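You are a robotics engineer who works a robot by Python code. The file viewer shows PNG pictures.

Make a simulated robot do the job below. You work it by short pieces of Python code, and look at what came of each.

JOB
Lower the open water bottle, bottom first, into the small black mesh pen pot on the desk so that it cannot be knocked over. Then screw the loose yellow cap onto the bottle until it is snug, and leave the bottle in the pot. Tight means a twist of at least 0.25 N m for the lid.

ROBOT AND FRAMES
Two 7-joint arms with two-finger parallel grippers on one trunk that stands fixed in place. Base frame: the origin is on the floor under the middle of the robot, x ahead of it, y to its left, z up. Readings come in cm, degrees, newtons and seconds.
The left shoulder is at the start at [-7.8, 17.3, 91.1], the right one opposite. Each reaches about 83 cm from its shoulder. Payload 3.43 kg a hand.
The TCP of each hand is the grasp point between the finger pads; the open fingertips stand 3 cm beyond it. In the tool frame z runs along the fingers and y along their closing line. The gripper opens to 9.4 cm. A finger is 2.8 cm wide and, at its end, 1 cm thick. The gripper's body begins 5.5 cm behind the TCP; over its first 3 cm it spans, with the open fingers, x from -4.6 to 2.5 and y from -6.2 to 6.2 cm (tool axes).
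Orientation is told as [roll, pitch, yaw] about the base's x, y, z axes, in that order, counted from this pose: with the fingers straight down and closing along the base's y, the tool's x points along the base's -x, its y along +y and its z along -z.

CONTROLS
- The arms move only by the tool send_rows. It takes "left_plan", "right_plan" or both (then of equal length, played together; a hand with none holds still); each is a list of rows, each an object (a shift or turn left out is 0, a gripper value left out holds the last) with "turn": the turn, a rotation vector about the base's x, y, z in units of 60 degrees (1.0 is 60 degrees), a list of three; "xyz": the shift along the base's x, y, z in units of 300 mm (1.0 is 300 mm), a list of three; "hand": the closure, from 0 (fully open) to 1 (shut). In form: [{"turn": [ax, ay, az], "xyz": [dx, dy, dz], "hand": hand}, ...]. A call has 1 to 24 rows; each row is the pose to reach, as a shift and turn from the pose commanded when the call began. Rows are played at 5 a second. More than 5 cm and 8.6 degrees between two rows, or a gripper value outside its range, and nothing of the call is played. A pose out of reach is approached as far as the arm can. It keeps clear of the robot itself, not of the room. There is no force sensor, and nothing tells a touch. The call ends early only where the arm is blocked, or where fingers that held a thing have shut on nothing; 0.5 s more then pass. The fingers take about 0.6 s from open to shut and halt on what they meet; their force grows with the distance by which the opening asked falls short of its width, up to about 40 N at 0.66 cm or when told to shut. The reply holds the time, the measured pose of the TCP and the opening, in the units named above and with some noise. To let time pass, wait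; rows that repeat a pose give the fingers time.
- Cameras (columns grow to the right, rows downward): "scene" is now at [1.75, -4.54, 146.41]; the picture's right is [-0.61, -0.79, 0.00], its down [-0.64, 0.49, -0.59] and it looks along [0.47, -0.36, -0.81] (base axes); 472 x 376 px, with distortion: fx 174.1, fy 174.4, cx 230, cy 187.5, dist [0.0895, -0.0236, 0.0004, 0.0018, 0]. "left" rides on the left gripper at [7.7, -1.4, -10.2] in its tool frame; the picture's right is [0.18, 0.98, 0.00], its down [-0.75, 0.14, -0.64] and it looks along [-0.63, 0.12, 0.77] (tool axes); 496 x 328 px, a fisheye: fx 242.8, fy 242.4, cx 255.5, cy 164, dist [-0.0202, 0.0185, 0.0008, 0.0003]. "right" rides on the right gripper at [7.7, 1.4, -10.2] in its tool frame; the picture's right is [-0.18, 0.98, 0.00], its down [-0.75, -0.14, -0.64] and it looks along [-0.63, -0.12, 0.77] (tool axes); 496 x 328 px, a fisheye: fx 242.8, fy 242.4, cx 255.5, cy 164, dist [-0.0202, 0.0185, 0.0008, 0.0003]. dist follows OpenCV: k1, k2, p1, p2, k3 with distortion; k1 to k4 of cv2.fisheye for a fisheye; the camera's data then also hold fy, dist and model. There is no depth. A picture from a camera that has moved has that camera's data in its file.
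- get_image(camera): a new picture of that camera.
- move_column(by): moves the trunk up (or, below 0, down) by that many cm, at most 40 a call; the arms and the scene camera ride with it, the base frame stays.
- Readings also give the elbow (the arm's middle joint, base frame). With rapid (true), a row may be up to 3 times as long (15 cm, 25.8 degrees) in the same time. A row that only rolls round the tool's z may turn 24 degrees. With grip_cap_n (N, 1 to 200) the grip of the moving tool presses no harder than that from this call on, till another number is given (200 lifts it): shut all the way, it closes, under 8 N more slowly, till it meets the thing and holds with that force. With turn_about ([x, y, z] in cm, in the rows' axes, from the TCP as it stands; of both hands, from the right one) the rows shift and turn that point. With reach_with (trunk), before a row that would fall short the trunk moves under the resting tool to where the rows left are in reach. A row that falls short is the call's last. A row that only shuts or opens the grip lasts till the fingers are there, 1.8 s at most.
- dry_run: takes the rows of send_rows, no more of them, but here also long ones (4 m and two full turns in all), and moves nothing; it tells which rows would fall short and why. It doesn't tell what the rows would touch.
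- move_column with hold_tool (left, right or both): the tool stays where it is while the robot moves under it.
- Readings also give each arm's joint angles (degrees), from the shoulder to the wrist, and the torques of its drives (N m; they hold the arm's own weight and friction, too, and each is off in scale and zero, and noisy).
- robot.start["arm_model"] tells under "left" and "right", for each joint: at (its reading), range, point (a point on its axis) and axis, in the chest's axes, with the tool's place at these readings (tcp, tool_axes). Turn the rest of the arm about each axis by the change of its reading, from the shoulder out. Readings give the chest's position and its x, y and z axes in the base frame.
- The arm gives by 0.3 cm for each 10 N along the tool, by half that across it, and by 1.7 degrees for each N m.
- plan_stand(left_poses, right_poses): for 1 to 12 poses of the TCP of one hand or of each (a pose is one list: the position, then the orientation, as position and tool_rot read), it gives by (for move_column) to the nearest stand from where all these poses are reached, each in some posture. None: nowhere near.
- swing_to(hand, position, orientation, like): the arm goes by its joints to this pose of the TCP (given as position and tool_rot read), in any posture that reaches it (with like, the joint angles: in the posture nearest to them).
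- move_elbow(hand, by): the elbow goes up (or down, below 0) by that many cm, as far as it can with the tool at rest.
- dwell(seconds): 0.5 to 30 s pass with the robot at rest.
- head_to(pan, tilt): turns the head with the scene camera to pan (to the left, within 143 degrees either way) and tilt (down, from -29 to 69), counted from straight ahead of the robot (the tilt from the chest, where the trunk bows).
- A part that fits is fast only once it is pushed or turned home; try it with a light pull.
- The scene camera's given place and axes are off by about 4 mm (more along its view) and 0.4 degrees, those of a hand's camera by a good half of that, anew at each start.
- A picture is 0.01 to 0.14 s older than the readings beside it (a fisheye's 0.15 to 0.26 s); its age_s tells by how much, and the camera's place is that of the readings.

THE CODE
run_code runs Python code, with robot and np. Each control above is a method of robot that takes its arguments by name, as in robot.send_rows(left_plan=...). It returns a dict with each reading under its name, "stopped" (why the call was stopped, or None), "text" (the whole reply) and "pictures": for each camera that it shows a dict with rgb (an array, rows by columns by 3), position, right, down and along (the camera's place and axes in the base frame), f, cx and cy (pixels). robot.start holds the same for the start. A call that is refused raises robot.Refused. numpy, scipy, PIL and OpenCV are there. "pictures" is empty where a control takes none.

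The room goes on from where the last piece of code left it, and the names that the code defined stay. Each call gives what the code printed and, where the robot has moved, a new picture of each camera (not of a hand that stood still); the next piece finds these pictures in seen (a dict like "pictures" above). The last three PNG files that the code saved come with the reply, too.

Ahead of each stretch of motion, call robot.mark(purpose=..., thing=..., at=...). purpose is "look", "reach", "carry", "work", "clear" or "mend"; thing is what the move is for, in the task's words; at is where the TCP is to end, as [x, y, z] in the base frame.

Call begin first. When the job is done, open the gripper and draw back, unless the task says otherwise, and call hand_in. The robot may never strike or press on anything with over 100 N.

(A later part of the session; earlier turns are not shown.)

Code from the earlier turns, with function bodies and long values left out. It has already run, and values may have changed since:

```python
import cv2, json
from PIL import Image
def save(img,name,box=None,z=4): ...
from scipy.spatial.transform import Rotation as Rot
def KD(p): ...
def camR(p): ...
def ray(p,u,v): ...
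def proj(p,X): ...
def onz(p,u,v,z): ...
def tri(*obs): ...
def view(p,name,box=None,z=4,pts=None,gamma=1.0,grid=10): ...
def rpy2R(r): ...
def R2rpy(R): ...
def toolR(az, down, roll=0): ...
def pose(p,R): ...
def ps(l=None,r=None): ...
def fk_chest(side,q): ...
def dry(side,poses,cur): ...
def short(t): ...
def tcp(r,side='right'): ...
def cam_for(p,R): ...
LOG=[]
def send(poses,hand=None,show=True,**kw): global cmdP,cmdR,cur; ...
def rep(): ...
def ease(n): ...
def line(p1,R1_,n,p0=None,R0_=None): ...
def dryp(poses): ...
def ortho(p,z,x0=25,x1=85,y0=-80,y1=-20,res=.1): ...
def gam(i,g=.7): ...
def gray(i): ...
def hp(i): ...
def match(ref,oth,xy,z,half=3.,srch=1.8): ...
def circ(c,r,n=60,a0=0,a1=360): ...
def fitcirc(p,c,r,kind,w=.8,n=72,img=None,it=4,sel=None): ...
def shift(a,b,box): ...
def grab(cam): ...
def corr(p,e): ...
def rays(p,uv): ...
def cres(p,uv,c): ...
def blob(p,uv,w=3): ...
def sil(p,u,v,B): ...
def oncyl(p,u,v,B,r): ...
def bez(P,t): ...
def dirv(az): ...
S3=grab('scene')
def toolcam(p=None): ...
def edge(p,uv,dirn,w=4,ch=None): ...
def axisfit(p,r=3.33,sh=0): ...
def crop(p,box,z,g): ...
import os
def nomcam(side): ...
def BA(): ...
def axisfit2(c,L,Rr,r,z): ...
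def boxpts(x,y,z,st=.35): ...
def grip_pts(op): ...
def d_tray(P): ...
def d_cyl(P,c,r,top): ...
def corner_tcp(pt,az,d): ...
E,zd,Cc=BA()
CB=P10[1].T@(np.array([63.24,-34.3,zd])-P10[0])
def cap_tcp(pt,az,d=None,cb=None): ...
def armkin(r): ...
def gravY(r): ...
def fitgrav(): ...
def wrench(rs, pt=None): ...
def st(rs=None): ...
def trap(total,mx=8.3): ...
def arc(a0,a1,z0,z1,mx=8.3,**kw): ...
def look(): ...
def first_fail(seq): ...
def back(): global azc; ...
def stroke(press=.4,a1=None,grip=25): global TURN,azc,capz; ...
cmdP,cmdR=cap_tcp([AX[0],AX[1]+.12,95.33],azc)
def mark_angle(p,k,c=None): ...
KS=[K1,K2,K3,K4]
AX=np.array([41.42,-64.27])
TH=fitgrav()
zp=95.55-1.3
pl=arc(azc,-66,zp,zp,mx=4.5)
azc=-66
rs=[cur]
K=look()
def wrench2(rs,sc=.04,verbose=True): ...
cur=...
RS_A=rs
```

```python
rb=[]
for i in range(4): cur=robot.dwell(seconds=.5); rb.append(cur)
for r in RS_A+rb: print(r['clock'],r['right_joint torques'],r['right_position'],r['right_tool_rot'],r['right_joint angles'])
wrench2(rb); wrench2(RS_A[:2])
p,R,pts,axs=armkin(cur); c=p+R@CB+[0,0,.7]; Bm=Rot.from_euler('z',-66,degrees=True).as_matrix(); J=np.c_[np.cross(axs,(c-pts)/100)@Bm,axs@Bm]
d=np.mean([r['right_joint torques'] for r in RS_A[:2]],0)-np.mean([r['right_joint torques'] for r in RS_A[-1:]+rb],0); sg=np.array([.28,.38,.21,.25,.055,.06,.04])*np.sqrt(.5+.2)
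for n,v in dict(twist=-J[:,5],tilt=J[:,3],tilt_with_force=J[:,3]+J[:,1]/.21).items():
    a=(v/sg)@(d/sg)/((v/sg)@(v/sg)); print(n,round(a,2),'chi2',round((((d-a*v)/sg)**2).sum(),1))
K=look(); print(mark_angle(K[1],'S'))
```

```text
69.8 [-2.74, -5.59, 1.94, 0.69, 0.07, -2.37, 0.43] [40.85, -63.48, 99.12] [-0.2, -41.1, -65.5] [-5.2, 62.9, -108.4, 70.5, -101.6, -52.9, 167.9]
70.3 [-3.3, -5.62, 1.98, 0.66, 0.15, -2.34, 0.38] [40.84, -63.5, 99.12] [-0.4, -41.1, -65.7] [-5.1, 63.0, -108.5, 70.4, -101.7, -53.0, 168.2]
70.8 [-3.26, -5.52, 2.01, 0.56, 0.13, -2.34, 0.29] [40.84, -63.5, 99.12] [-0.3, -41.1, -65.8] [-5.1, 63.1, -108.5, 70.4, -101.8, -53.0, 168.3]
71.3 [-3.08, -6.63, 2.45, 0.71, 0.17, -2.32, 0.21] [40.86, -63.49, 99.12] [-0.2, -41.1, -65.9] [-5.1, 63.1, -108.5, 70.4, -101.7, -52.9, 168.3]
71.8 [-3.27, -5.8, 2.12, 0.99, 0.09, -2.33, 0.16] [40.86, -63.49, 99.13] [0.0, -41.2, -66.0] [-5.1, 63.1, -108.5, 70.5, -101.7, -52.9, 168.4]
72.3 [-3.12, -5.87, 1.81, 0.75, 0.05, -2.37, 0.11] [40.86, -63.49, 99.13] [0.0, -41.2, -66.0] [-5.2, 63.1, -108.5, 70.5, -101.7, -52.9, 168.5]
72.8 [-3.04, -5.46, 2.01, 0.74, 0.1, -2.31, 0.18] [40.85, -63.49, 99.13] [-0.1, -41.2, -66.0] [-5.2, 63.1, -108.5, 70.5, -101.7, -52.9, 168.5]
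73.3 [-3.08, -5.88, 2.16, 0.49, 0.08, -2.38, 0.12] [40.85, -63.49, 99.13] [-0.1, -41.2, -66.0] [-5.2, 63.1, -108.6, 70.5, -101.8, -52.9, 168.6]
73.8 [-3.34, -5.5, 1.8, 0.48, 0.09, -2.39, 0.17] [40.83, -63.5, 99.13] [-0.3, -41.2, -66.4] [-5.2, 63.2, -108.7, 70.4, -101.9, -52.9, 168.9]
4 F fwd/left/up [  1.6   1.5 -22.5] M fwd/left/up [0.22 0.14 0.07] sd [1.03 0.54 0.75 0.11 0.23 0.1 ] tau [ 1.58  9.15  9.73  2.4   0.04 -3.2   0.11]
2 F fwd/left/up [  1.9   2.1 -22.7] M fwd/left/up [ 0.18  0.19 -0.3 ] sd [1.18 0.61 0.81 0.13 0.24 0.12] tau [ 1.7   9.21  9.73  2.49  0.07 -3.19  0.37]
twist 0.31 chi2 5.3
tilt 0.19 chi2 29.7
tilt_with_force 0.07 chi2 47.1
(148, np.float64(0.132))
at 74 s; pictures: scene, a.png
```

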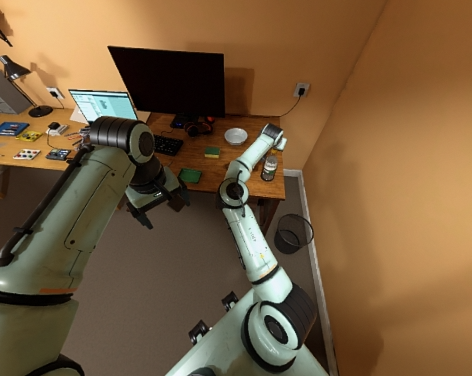

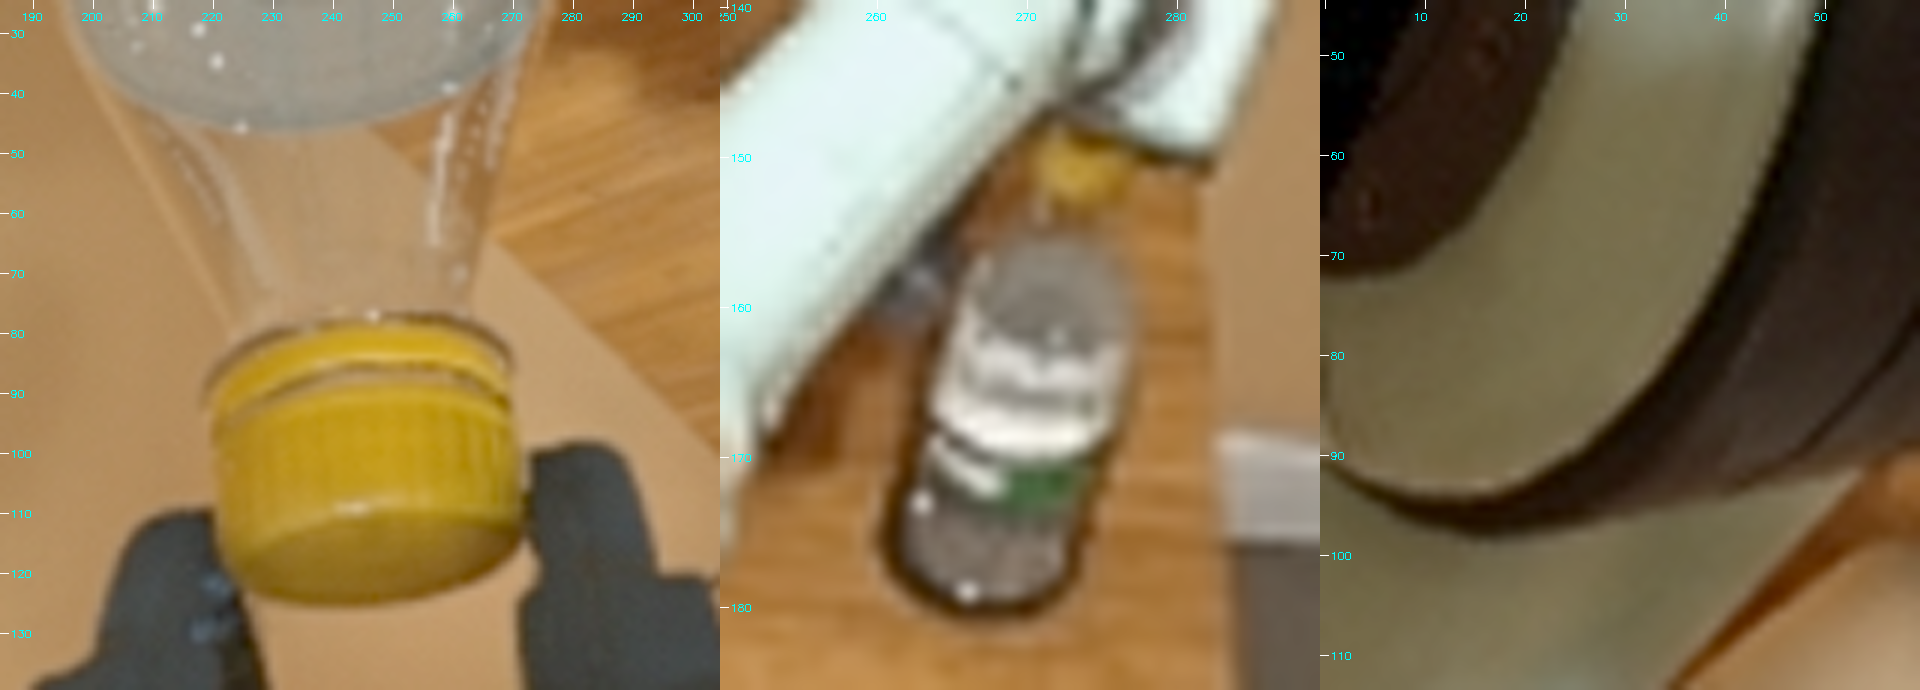

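```python
def unwrap(p,k,c=AX,a=(50,200)):
    w=corr(p,E[k]); an=np.radians(np.arange(a[0],a[1],.2)); zs=np.arange(86.5,80,-.04); A,Z=np.meshgrid(an,zs)
    uv=proj(w,np.c_[c[0]+3.25*np.cos(A.ravel()),c[1]+3.25*np.sin(A.ravel()),Z.ravel()]).astype(np.float32).reshape(*A.shape,2)
    im=gam(cv2.remap(p['rgb'],uv[...,0],uv[...,1],cv2.INTER_CUBIC))
    for d in range(a[0],a[1],10): cv2.putText(im,'|'+str(d),(int((d-a[0])*5),10),0,.35,(255,0,0),1)
    return im
c=np.array([41.3,-64.3])
print(len(KS))
Image.fromarray(np.vstack([unwrap(KS[4][1],'S',c),unwrap(KS[6][1],'S',c),unwrap(KS[7][2],'L',c),unwrap(KS[8][1],'S',c),unwrap(KS[9][1],'S',c),unwrap(K[1],'S',c)])).save('a.png')
Image.fromarray(np.hstack([crop(k[0],(212,70,278,130),8,.8) for k in(KS[6],KS[7],KS[8],KS[9])])).save('b.png'); os.remove('_t.png')
```

```text
10
at 74 s; pictures: a.png
```

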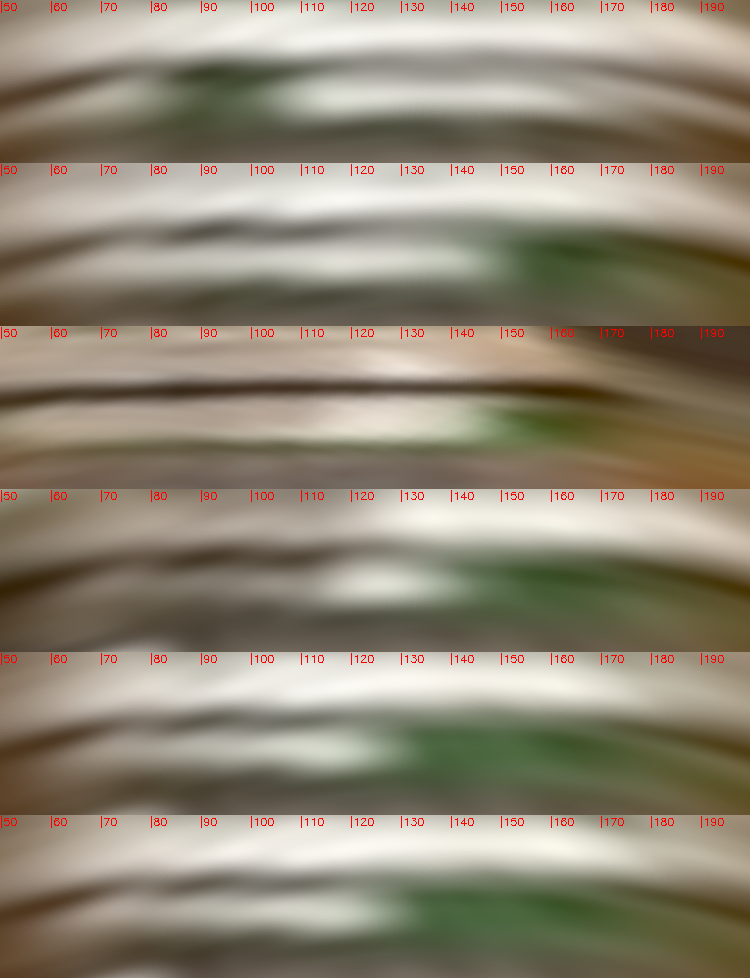

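```python
END=np.array([31.5,-51.5,104.]); RE=toolR(-48,60)
robot.mark(purpose='clear',thing='capped bottle in the pen pot',at=END.tolist())
p0,R0_=cap_tcp([41.35,-64.3,95.55],-66)
pl=[cap_tcp([41.39,-64.28,94.9],-66),(p0,R0_),(p0,R0_),(p0,R0_)]; hands=[1,1,1,.4]
for t in ease(9):
    pl.append((bez([p0,p0-6*R0_[:,2],END],t),toolR(-66+18*t,50+10*t))); hands.append(max(0,.4-t))
t=dryp(pl); print(t,[round(d_cyl(grip_pts(9.4*(1-h))@R.T+p,AX,1.6,96.9),1) for (p,R),h in zip(pl[3:],hands[3:])])
if 'every' in t:
    send(pl,hands); cur=robot.dwell(seconds=.5); rep()
    RF=grab('right');SF=grab('scene');LF=grab('left')
    view(RF,'a.png',(180,0,340,150),8,gamma=.7)
    Image.fromarray(np.hstack([crop(S3,(170,115,295,200),8,.7),crop(SF,(170,115,295,200),8,.7)])).save('b.png'); os.remove('_t.png')
    view(corr(RF,E['R']),'c.png',(180,0,340,150),8,gamma=.7,pts=np.vstack([circ(Cc['potrim'],3.88,40),circ(Cc['potbase'],4,40),circ(Cc['mugrim'],3.75,40)]))
```

```text
every row is in reach [np.float64(1.1), np.float64(1.3), np.float64(1.9), np.float64(3.2), np.float64(5.1), np.float64(6.8), np.float64(8.9), np.float64(11.0), np.float64(12.7), np.float64(13.3)]
t 77.0 stopped None pos [ 31.3  -51.31 104.31] err [-0.2   0.19  0.31] roterr [-0.02 -0.13 -0.55] open 9.38
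  q [-33.3, 53.3, -122.1, 100.8, -108.1, -64.2, 137.1] tau [-3.87, -7.59, -7.09, -3.98, 0.25, 0.36, 0.0] elbow [19.79, -14.06, 121.03] chest [-8.41, -0.02, 101.5]
t 77.5 stopped None pos [ 31.31 -51.33 104.29] err [-0.19  0.17  0.29] roterr [ 0.06 -0.06 -0.55] open 9.38
  q [-33.2, 53.3, -122.1, 100.7, -108.2, -64.3, 137.3] tau [-4.01, -7.81, -6.89, -4.18, 0.3, 0.49, 0.04] elbow [19.95, -13.97, 121.12] chest [-8.41, -0.03, 101.5]
at 78 s; pictures: scene, right, a.png, b.png, c.png
```

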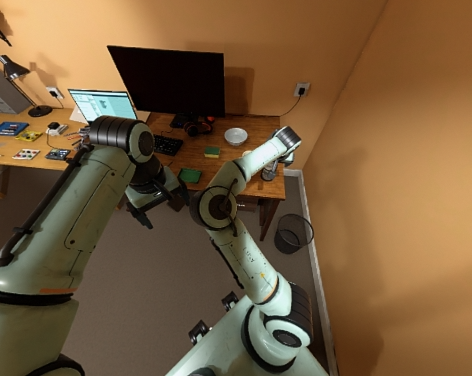

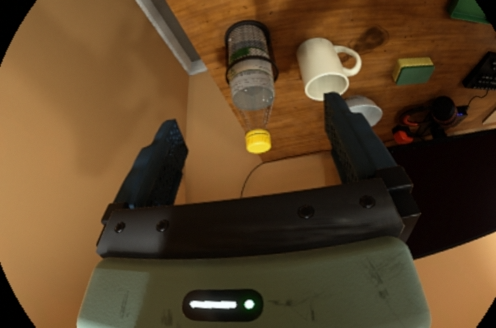

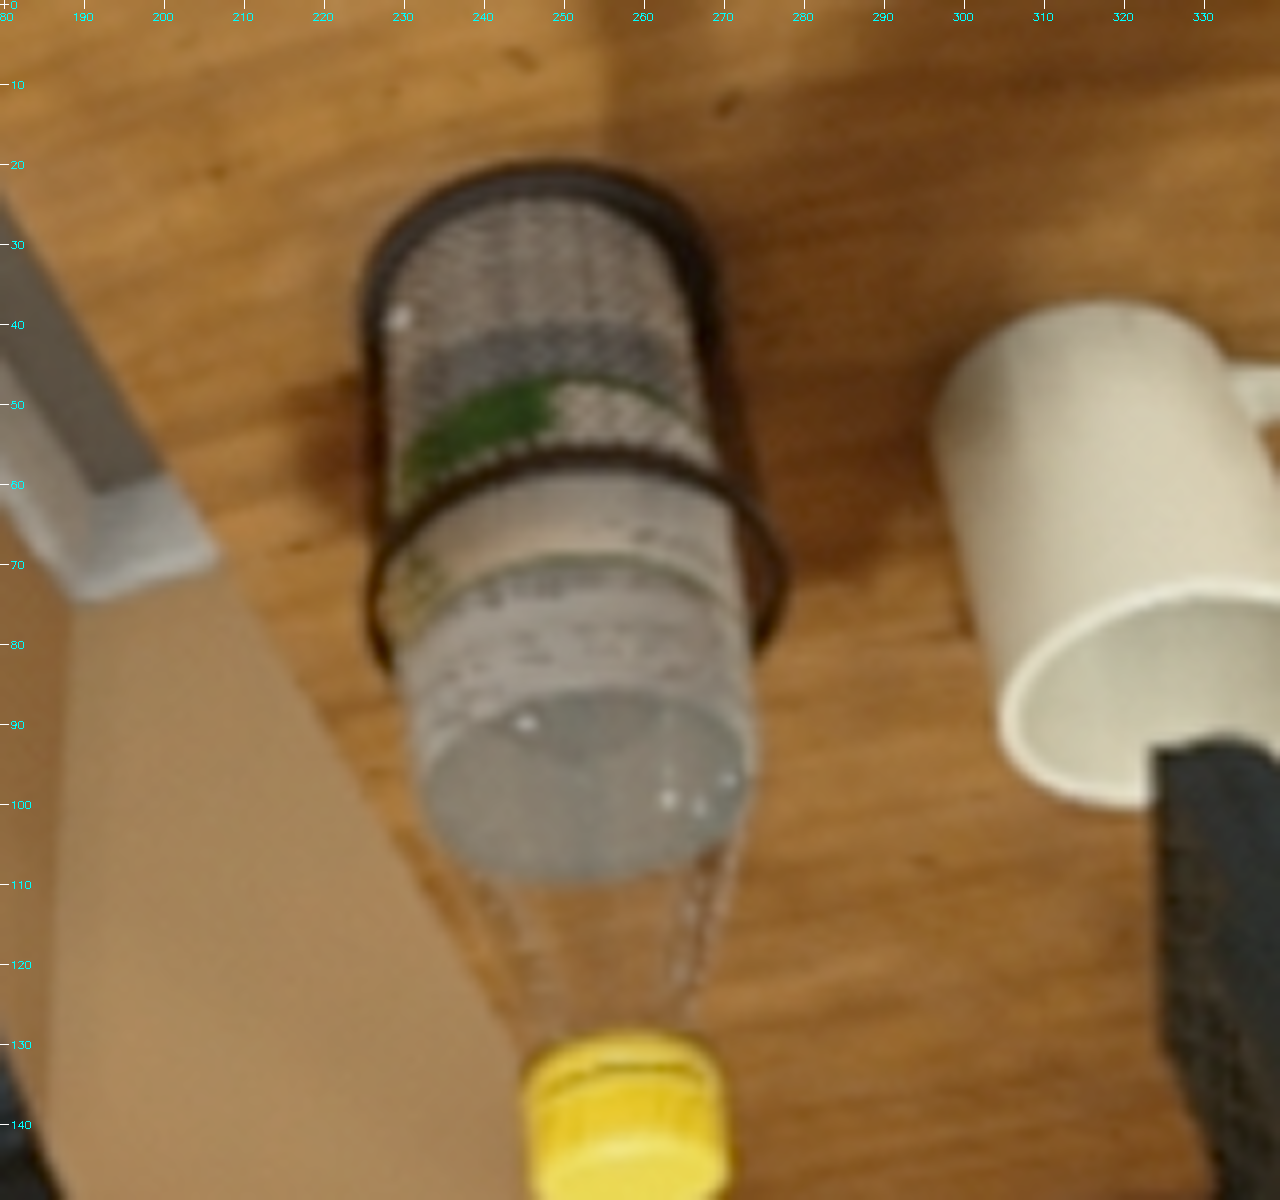

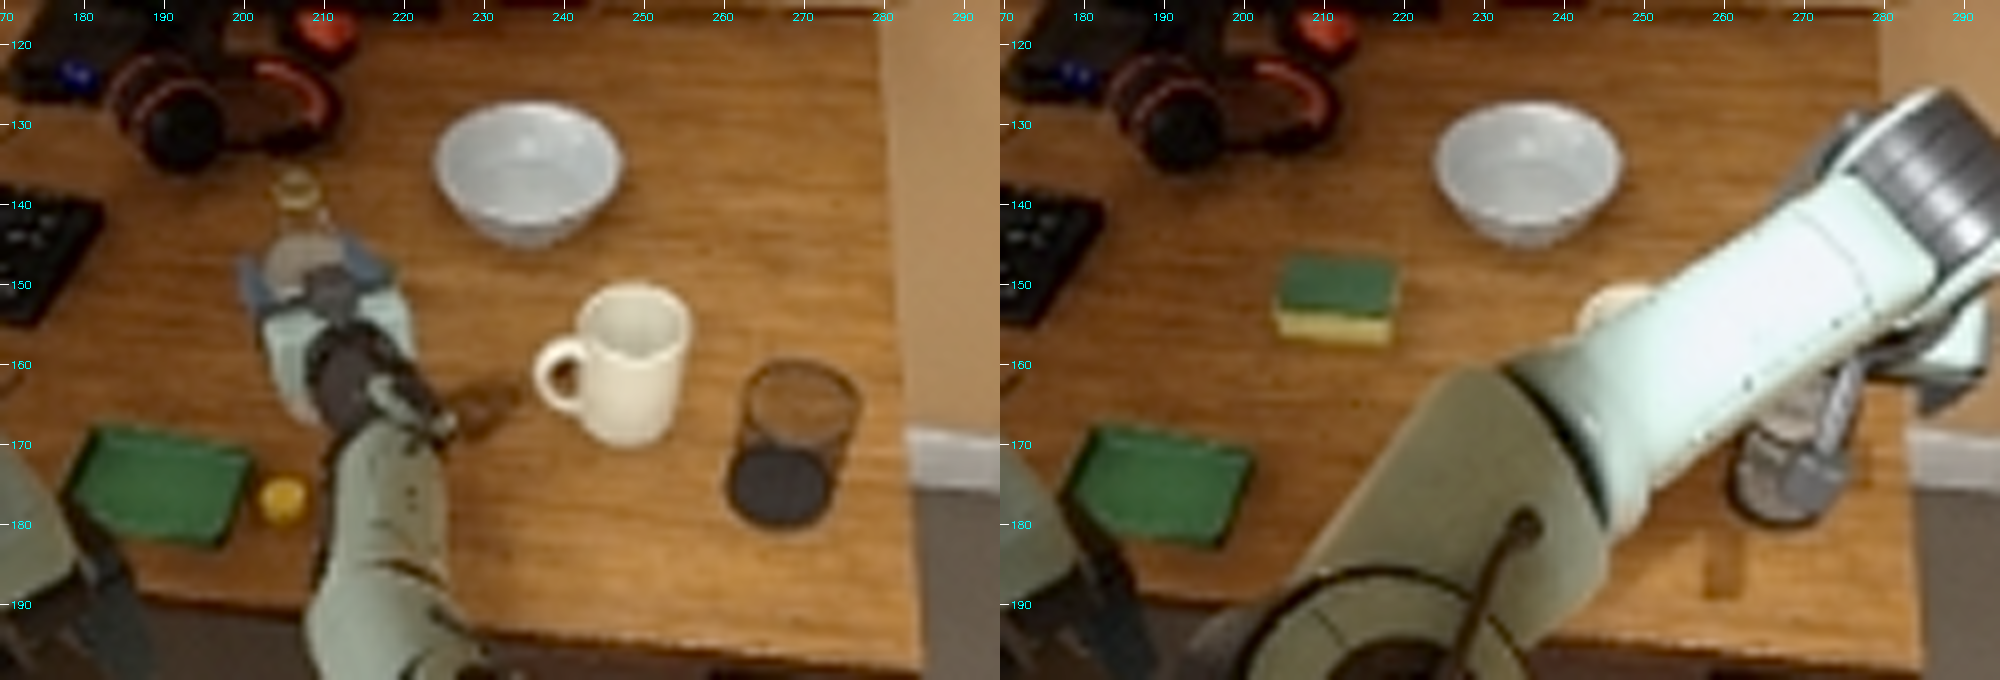

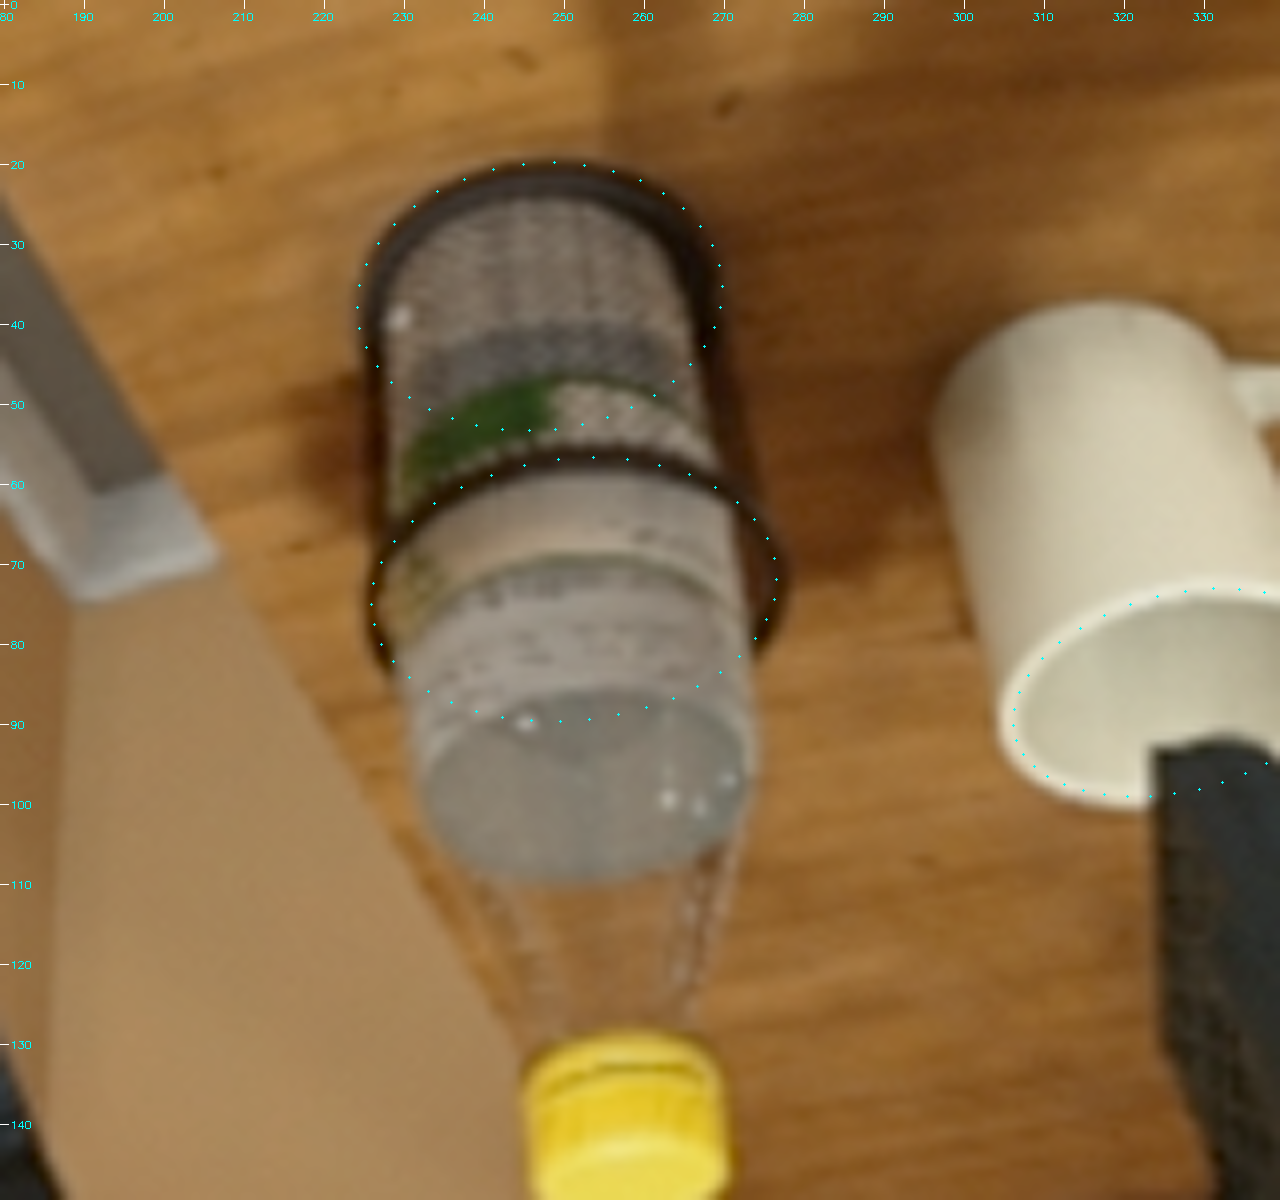

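Request:
hand_in()

```text
Handed in.
```

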